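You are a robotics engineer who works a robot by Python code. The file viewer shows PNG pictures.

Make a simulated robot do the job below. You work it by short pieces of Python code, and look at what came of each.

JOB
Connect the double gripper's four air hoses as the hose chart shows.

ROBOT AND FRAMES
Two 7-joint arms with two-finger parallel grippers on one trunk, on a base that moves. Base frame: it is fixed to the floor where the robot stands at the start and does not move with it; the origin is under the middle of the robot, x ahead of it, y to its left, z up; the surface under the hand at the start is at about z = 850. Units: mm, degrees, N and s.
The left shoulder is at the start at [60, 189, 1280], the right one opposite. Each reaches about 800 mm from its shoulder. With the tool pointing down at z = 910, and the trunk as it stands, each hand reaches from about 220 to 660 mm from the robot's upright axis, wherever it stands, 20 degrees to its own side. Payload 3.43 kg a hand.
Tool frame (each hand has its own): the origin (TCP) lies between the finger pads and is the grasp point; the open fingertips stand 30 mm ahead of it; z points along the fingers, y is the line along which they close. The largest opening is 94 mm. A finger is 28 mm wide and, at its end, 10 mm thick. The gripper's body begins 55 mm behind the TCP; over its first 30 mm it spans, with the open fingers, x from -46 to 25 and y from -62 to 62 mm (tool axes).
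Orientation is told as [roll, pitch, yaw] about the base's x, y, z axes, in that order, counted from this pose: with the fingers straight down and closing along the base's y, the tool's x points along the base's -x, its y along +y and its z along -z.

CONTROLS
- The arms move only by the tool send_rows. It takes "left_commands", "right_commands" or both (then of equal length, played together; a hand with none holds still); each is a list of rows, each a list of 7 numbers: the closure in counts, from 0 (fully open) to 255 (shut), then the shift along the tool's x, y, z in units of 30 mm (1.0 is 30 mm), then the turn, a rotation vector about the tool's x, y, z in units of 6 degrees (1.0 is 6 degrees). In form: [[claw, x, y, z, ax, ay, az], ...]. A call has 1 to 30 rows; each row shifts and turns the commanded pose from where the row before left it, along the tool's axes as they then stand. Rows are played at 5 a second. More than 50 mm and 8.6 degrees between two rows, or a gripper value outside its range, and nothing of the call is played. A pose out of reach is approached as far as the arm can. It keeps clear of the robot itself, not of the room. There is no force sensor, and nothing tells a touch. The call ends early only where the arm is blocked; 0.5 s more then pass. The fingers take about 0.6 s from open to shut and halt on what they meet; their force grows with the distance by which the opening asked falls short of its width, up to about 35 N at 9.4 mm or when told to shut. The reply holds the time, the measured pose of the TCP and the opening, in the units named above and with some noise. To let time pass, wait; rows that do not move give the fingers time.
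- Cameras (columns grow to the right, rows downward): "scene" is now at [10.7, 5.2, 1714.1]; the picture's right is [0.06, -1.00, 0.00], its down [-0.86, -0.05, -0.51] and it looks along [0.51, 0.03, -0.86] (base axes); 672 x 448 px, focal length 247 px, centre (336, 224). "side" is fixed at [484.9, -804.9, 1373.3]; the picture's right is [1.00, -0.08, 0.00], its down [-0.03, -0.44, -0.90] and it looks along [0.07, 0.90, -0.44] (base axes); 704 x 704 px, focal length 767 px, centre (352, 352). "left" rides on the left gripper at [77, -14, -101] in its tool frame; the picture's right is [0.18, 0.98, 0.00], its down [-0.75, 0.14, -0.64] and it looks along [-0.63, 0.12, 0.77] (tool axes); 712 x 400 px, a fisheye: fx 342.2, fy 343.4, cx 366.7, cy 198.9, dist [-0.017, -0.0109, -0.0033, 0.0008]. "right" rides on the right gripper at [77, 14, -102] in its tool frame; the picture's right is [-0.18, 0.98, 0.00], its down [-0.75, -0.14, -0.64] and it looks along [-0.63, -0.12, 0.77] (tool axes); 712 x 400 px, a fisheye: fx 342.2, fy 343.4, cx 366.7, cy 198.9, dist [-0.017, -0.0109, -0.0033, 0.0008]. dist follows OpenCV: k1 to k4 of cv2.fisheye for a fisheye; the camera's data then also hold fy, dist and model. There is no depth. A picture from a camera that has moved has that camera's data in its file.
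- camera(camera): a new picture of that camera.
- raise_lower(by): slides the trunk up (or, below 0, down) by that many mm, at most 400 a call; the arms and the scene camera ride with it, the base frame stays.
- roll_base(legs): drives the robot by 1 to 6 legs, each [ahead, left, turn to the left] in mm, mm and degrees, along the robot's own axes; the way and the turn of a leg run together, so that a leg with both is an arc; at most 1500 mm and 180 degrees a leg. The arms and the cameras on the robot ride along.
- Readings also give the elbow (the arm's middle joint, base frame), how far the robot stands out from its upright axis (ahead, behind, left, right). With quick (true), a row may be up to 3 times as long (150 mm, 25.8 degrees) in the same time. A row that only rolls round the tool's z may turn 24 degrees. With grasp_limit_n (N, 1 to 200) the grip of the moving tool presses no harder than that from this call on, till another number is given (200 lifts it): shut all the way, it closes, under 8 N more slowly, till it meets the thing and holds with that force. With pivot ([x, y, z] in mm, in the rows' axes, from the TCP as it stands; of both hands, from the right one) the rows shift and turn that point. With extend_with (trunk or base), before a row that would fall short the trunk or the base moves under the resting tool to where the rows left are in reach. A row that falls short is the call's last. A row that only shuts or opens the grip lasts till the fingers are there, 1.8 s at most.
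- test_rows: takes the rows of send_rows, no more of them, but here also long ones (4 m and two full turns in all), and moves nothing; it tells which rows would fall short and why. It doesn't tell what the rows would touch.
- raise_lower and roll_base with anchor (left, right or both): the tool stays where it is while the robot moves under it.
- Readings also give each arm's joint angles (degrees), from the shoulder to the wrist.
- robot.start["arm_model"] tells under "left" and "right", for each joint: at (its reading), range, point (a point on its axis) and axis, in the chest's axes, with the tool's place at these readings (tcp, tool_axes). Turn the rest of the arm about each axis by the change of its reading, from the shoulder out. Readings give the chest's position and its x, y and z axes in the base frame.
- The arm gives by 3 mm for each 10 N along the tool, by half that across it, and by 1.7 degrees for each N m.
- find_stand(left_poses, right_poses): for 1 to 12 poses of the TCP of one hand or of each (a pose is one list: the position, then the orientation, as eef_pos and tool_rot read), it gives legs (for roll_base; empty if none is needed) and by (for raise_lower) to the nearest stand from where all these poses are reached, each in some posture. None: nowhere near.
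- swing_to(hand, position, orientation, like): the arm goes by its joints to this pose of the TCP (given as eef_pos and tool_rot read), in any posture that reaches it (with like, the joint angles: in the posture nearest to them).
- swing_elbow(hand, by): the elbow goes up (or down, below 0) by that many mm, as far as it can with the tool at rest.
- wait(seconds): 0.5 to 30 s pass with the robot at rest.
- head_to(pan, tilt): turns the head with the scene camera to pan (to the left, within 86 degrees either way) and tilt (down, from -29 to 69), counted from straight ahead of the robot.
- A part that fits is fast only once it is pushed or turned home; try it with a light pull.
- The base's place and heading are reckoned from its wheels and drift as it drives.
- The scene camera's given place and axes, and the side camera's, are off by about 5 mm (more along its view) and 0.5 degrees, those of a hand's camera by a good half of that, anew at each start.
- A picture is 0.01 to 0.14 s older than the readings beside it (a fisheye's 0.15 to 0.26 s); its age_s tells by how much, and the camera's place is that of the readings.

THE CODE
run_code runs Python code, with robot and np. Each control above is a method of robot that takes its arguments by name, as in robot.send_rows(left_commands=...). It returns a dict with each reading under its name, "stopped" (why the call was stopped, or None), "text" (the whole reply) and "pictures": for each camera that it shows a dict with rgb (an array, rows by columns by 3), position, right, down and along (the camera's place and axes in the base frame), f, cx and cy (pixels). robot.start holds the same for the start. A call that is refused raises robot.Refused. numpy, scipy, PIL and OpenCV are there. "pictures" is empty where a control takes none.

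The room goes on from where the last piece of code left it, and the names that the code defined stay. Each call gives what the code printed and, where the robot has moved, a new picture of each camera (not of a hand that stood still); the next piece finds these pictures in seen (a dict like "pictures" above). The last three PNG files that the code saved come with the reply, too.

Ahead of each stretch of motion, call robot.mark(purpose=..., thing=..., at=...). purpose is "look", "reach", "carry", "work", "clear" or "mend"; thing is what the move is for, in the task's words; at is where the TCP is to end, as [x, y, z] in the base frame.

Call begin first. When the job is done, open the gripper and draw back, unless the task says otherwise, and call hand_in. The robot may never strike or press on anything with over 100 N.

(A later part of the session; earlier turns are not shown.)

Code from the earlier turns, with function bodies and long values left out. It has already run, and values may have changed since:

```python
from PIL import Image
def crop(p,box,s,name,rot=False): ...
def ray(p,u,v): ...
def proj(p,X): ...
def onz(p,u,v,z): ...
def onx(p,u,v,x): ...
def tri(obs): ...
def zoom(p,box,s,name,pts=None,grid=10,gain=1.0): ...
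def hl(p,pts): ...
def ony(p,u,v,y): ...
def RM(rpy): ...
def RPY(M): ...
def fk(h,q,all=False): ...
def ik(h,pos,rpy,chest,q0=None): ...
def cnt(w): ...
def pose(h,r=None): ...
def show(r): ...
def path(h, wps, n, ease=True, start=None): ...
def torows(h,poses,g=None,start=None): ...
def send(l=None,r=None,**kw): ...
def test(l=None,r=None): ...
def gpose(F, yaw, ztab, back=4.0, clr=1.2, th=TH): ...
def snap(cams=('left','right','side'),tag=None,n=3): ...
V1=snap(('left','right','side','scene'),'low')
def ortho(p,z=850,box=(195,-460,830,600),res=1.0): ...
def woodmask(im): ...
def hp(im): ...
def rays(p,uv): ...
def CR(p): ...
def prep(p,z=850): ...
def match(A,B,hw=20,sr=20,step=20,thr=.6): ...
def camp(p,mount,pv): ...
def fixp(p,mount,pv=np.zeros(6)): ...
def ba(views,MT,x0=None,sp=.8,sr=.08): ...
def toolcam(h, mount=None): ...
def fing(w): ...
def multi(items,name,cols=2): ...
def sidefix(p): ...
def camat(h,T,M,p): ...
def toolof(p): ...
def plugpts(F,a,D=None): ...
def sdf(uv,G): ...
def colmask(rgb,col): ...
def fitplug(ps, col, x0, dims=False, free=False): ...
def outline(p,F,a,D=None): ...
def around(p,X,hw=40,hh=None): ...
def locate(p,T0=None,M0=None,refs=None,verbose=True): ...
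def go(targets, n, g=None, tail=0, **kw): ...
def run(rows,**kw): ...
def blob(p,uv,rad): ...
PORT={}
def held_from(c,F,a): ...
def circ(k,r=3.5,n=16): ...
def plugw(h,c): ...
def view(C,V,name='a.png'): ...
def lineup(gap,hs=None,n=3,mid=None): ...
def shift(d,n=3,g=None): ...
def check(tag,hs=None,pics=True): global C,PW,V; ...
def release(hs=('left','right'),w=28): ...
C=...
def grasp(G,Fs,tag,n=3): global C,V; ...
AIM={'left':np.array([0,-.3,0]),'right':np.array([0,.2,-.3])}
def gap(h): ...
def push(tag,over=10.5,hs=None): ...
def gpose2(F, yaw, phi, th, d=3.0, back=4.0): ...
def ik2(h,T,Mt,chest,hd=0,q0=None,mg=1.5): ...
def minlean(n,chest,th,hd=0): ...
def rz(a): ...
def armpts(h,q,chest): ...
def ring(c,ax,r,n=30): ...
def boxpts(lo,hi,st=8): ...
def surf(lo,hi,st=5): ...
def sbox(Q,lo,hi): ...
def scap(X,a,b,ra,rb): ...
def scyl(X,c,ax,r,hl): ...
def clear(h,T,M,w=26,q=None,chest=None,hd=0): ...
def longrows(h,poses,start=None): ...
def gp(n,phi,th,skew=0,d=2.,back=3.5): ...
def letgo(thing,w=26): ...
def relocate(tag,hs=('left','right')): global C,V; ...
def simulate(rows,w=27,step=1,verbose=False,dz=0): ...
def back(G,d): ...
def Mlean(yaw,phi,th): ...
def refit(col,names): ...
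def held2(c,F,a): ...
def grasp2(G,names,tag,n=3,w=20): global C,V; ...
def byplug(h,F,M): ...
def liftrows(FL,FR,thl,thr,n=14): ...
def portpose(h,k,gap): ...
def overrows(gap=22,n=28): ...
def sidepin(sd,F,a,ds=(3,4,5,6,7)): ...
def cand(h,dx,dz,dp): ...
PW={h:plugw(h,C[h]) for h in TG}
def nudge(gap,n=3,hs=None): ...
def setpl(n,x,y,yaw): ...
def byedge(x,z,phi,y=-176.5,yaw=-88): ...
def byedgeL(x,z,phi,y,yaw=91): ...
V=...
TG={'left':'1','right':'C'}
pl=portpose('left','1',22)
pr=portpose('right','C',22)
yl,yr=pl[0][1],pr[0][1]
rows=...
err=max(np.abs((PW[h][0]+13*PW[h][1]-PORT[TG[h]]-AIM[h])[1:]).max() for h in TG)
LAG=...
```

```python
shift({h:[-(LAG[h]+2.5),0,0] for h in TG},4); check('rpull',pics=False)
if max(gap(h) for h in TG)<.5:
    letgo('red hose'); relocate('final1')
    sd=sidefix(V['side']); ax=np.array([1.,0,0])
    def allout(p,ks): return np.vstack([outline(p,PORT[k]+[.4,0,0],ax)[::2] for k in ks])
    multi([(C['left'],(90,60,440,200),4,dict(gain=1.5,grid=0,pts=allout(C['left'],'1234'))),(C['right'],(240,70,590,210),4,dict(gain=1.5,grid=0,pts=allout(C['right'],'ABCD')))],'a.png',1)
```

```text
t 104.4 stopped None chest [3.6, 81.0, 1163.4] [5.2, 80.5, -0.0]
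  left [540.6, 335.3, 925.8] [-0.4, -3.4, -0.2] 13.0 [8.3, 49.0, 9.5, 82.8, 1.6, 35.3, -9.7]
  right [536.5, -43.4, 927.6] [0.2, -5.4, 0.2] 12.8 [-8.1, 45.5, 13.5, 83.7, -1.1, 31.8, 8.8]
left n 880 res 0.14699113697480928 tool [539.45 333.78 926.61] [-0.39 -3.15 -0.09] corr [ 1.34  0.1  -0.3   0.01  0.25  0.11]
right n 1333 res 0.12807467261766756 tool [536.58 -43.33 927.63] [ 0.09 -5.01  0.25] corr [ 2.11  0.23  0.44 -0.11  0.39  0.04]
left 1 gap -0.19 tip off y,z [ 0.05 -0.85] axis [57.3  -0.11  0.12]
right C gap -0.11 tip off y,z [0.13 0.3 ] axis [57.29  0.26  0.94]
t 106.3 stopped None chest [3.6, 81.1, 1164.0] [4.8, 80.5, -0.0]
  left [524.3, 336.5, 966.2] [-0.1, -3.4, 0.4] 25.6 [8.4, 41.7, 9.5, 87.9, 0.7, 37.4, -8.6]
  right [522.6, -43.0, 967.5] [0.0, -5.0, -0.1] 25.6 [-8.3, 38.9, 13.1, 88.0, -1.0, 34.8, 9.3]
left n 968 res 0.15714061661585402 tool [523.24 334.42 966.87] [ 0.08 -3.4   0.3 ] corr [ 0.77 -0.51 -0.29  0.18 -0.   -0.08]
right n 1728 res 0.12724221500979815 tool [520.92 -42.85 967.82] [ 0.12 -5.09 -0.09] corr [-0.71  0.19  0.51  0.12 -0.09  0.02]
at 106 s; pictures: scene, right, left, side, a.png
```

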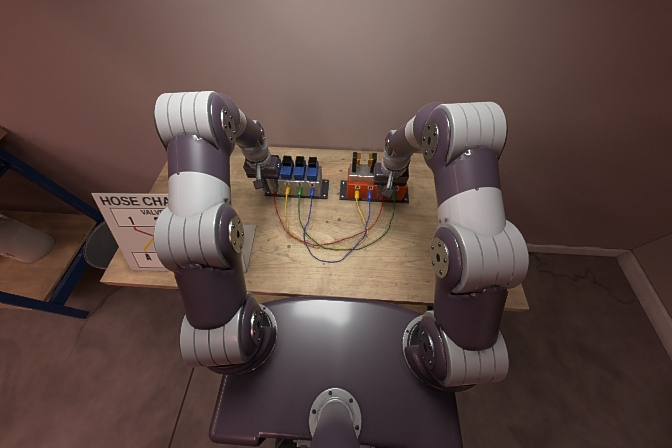

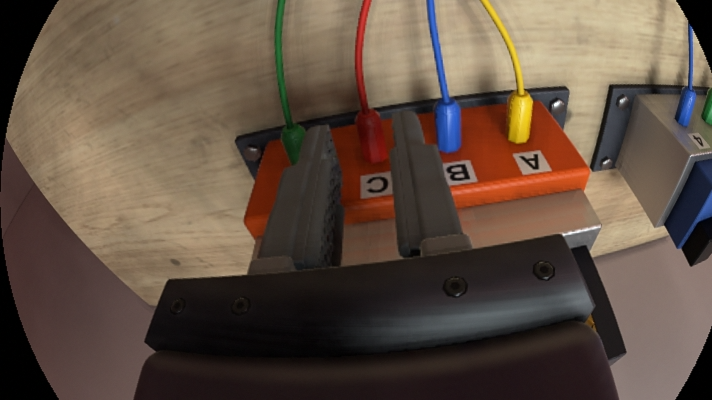

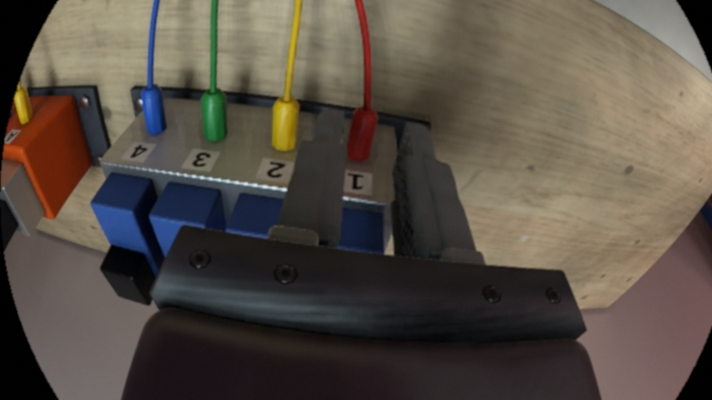

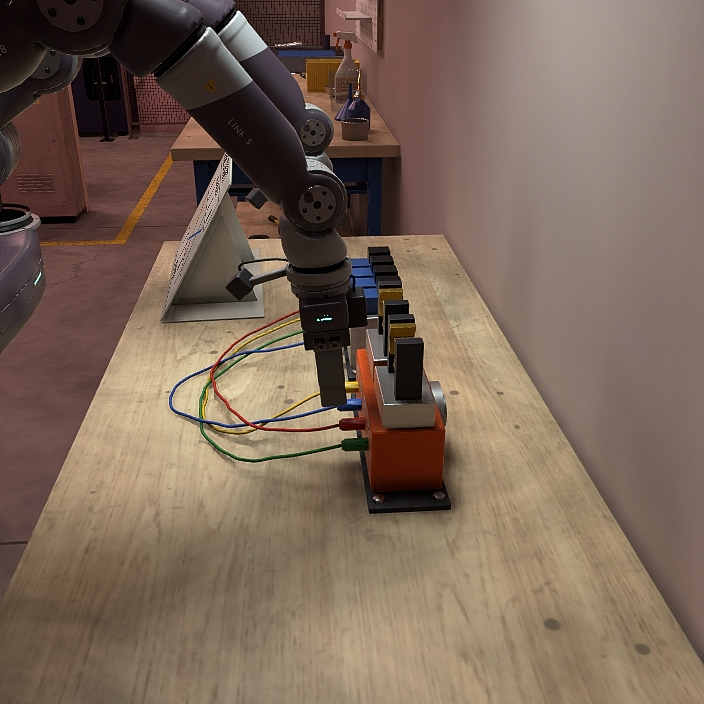

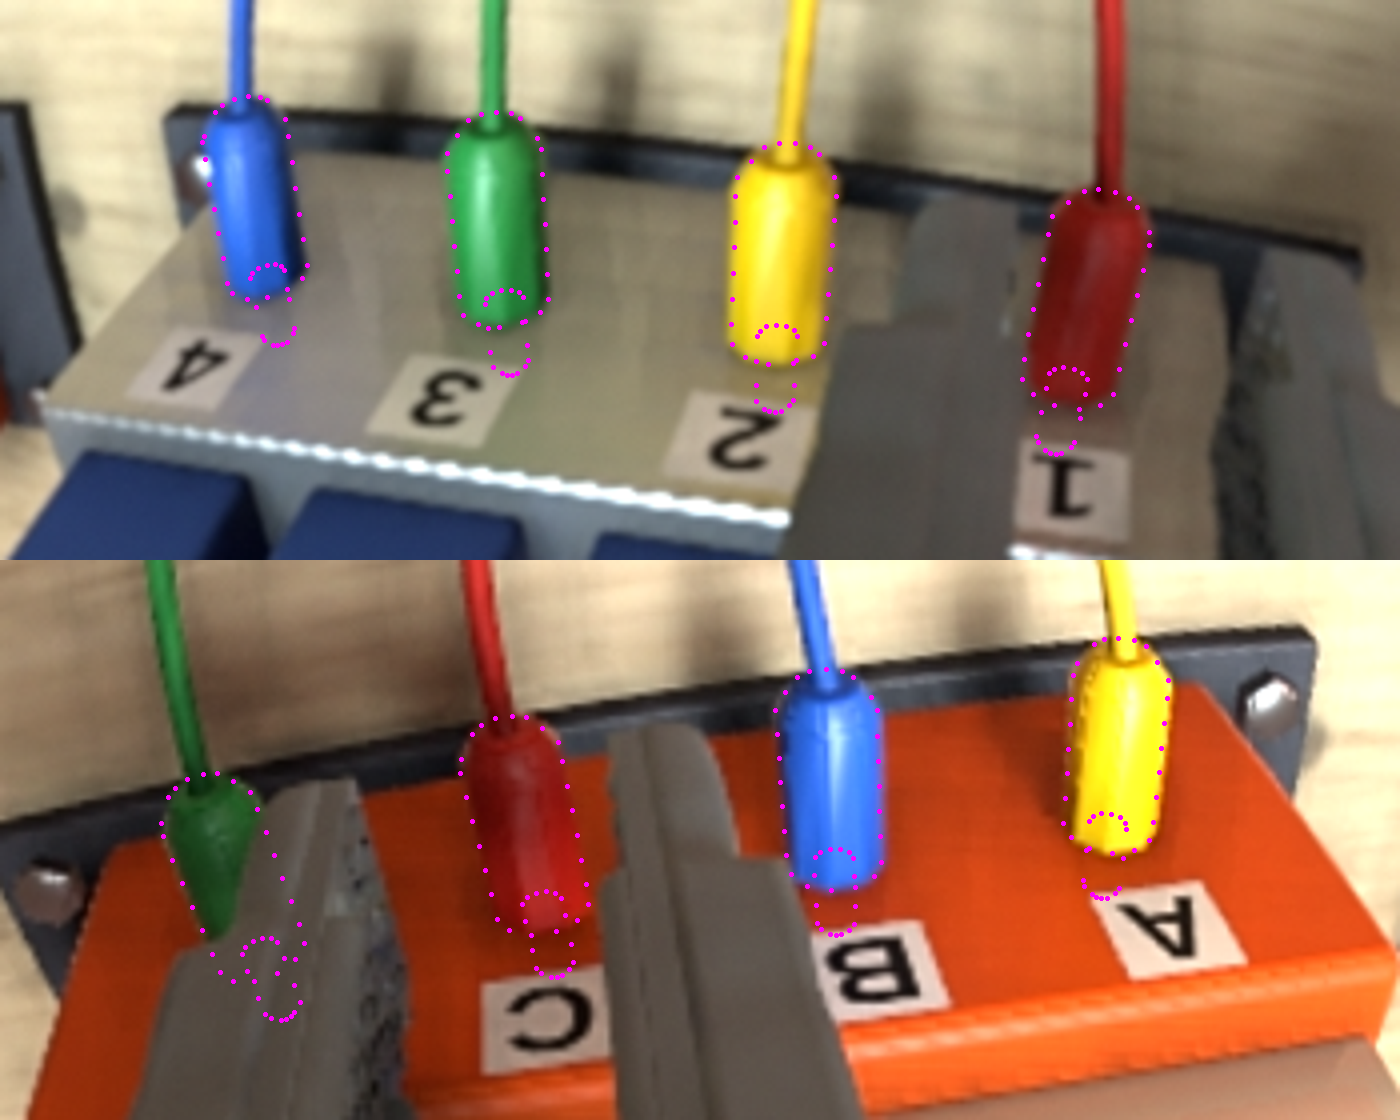

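```python
robot.mark(purpose='clear',thing='hoses and blocks',at=[440,260,1120])
rows=go({'left':[([500,310,1030],[0,-8,0],2.),([440,260,1120],[0,-15,0],3.)],'right':[([495,-55,1030],[0,-9,0],2.),([440,-100,1120],[0,-15,0],3.)]},8,[cnt(26)]*3+[cnt(50),cnt(75),0,0,0])
simulate(rows,60); t=test(rows['left'],rows['right'])
if 'every row is in reach' in t['text']:
    run(rows); V=snap(('left','right','side','scene'),'final2')
    zoom(V['side'],(150,280,400,480),6,'a.png',grid=0,gain=1.2)
    zoom(V1['left'],(490,0,712,230),5,'b.png',grid=0); Image.open('b.png').rotate(180).save('b.png')
```

```text
left [((21.8, 'fing', 'valve'), 0, np.float64(0.0)), ((29.3, 'fing', 'valve'), 1, np.float64(0.0)), ((40.0, 'fing', 'valve'), 2, np.float64(0.0)), ((61.9, 'fing', 'valve'), 3, np.float64(0.0))] max ik err 0.0
right [((24.9, 'fing', 'grip'), 0, np.float64(0.0)), ((36.8, 'fing', 'grip'), 1, np.float64(0.0)), ((52.6, 'fing', 'grip'), 2, np.float64(0.0)), ((72.5, 'fing', 'grip'), 3, np.float64(0.0))] max ik err 0.0
every row is in reach
t 109.1 stopped None chest [1.8, 80.4, 1155.9] [4.7, 80.5, -0.0]
  left [444.9, 261.9, 1119.6] [-0.1, -15.1, 0.0] 93.4 [-1.3, 6.9, 8.6, 112.5, -0.5, 36.8, 1.7]
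  right [440.5, -101.4, 1119.1] [-0.3, -15.0, 0.3] 93.5 [-1.5, 5.3, 11.1, 111.5, -1.1, 37.1, 2.1]
at 109 s; pictures: scene, right, left, side, a.png, b.png
```

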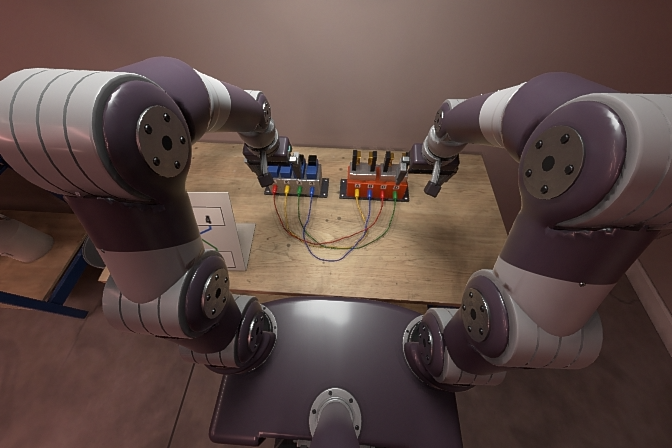

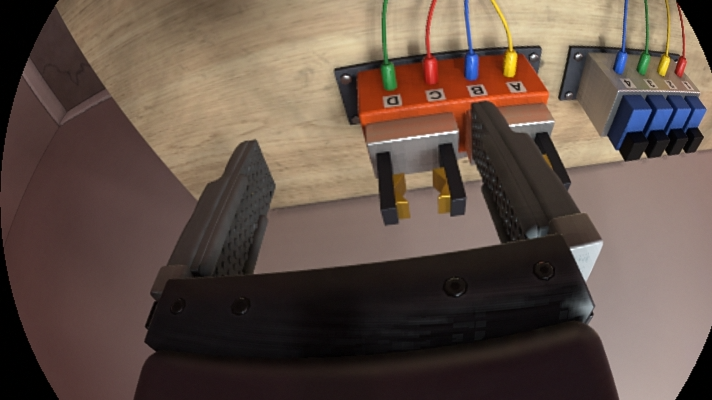

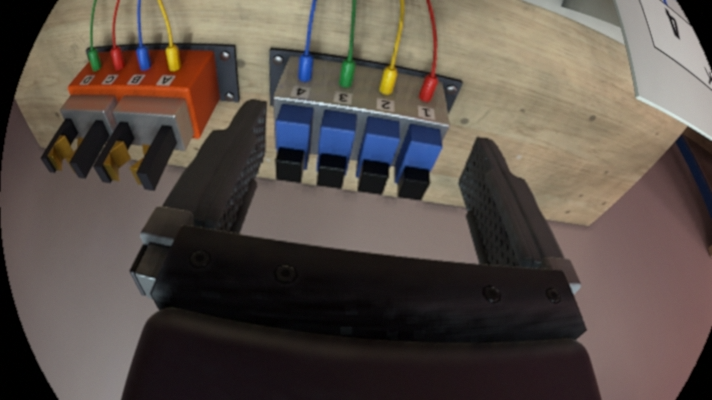

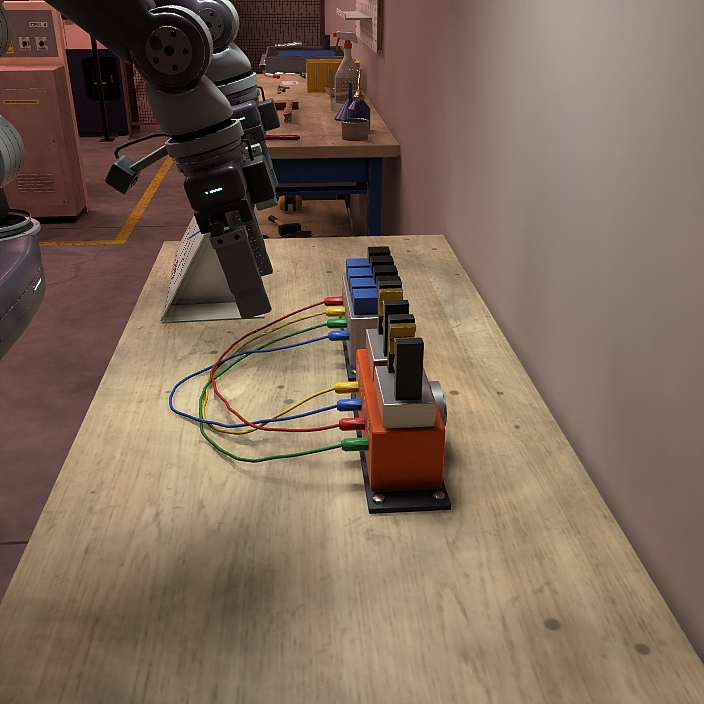

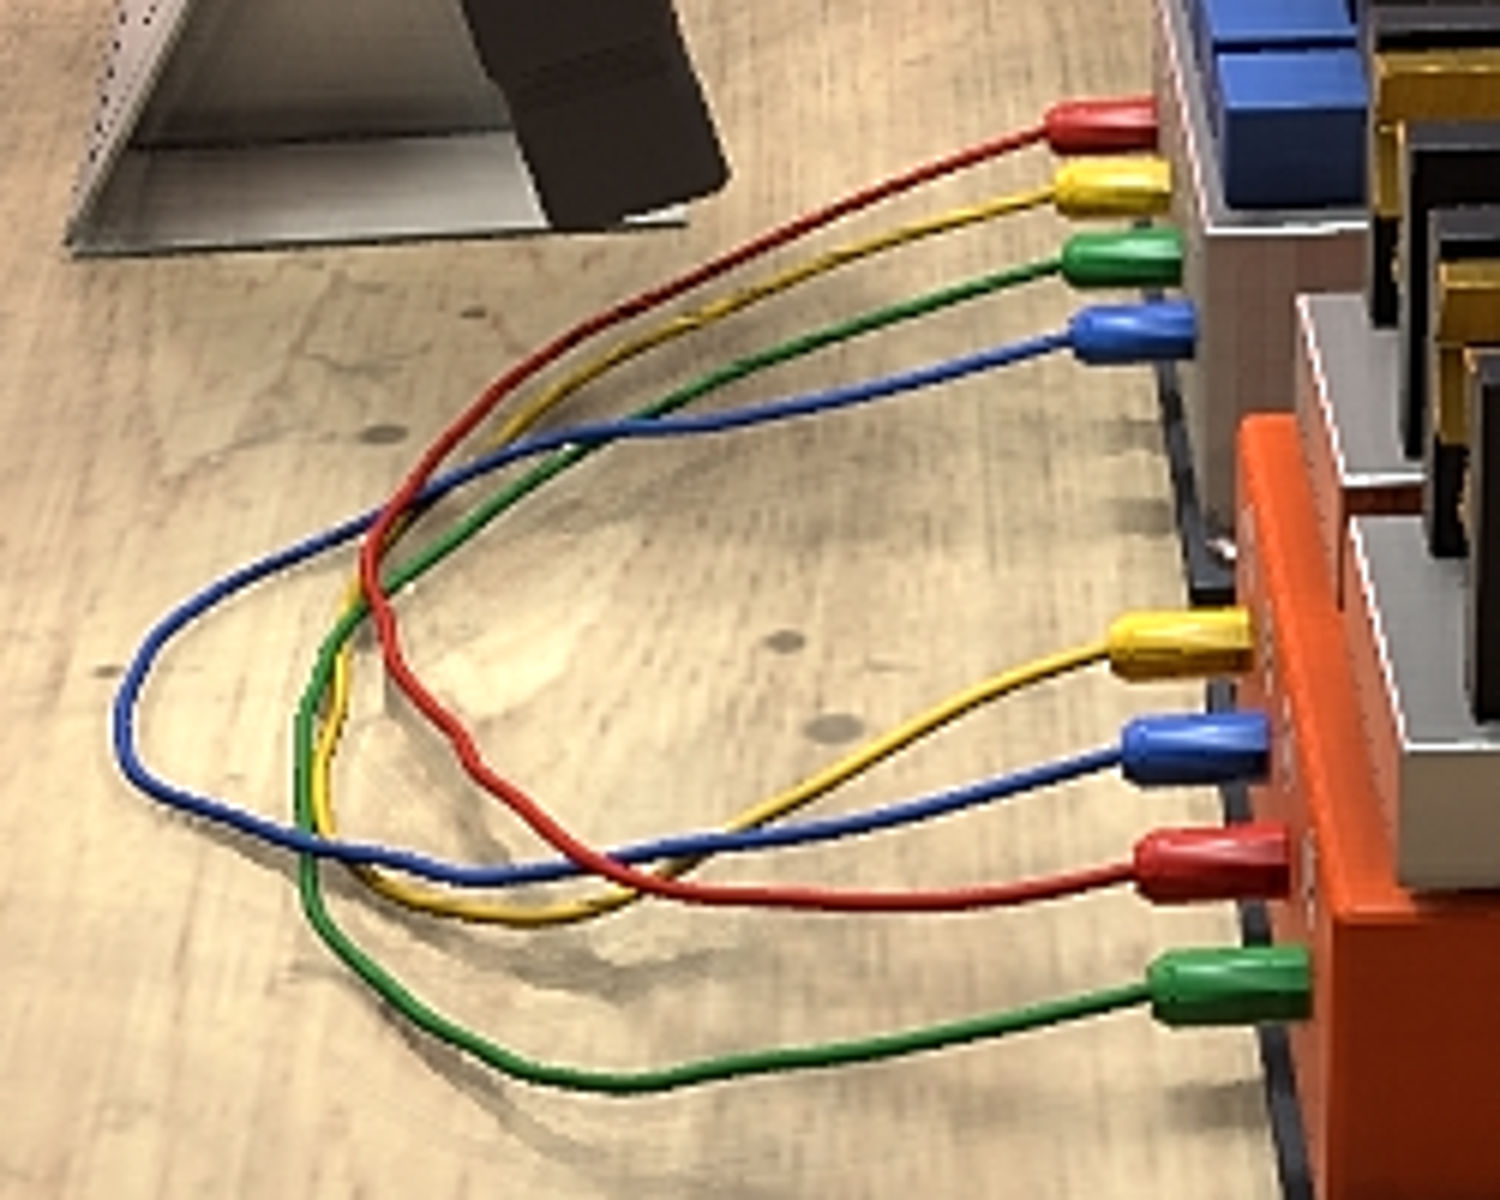

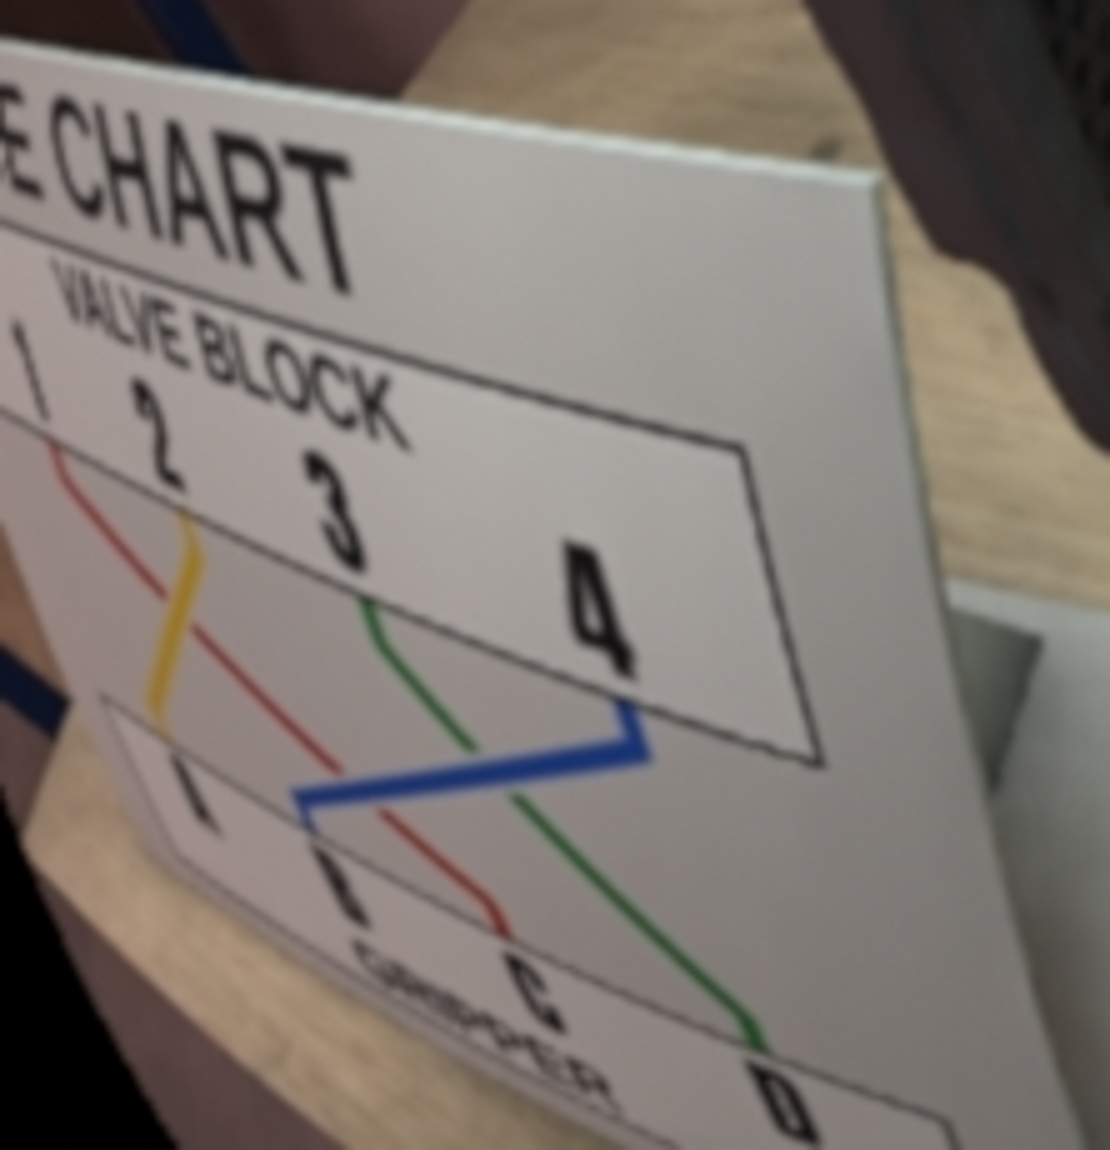

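Request:
hand_in()

```text
Handed in.
```

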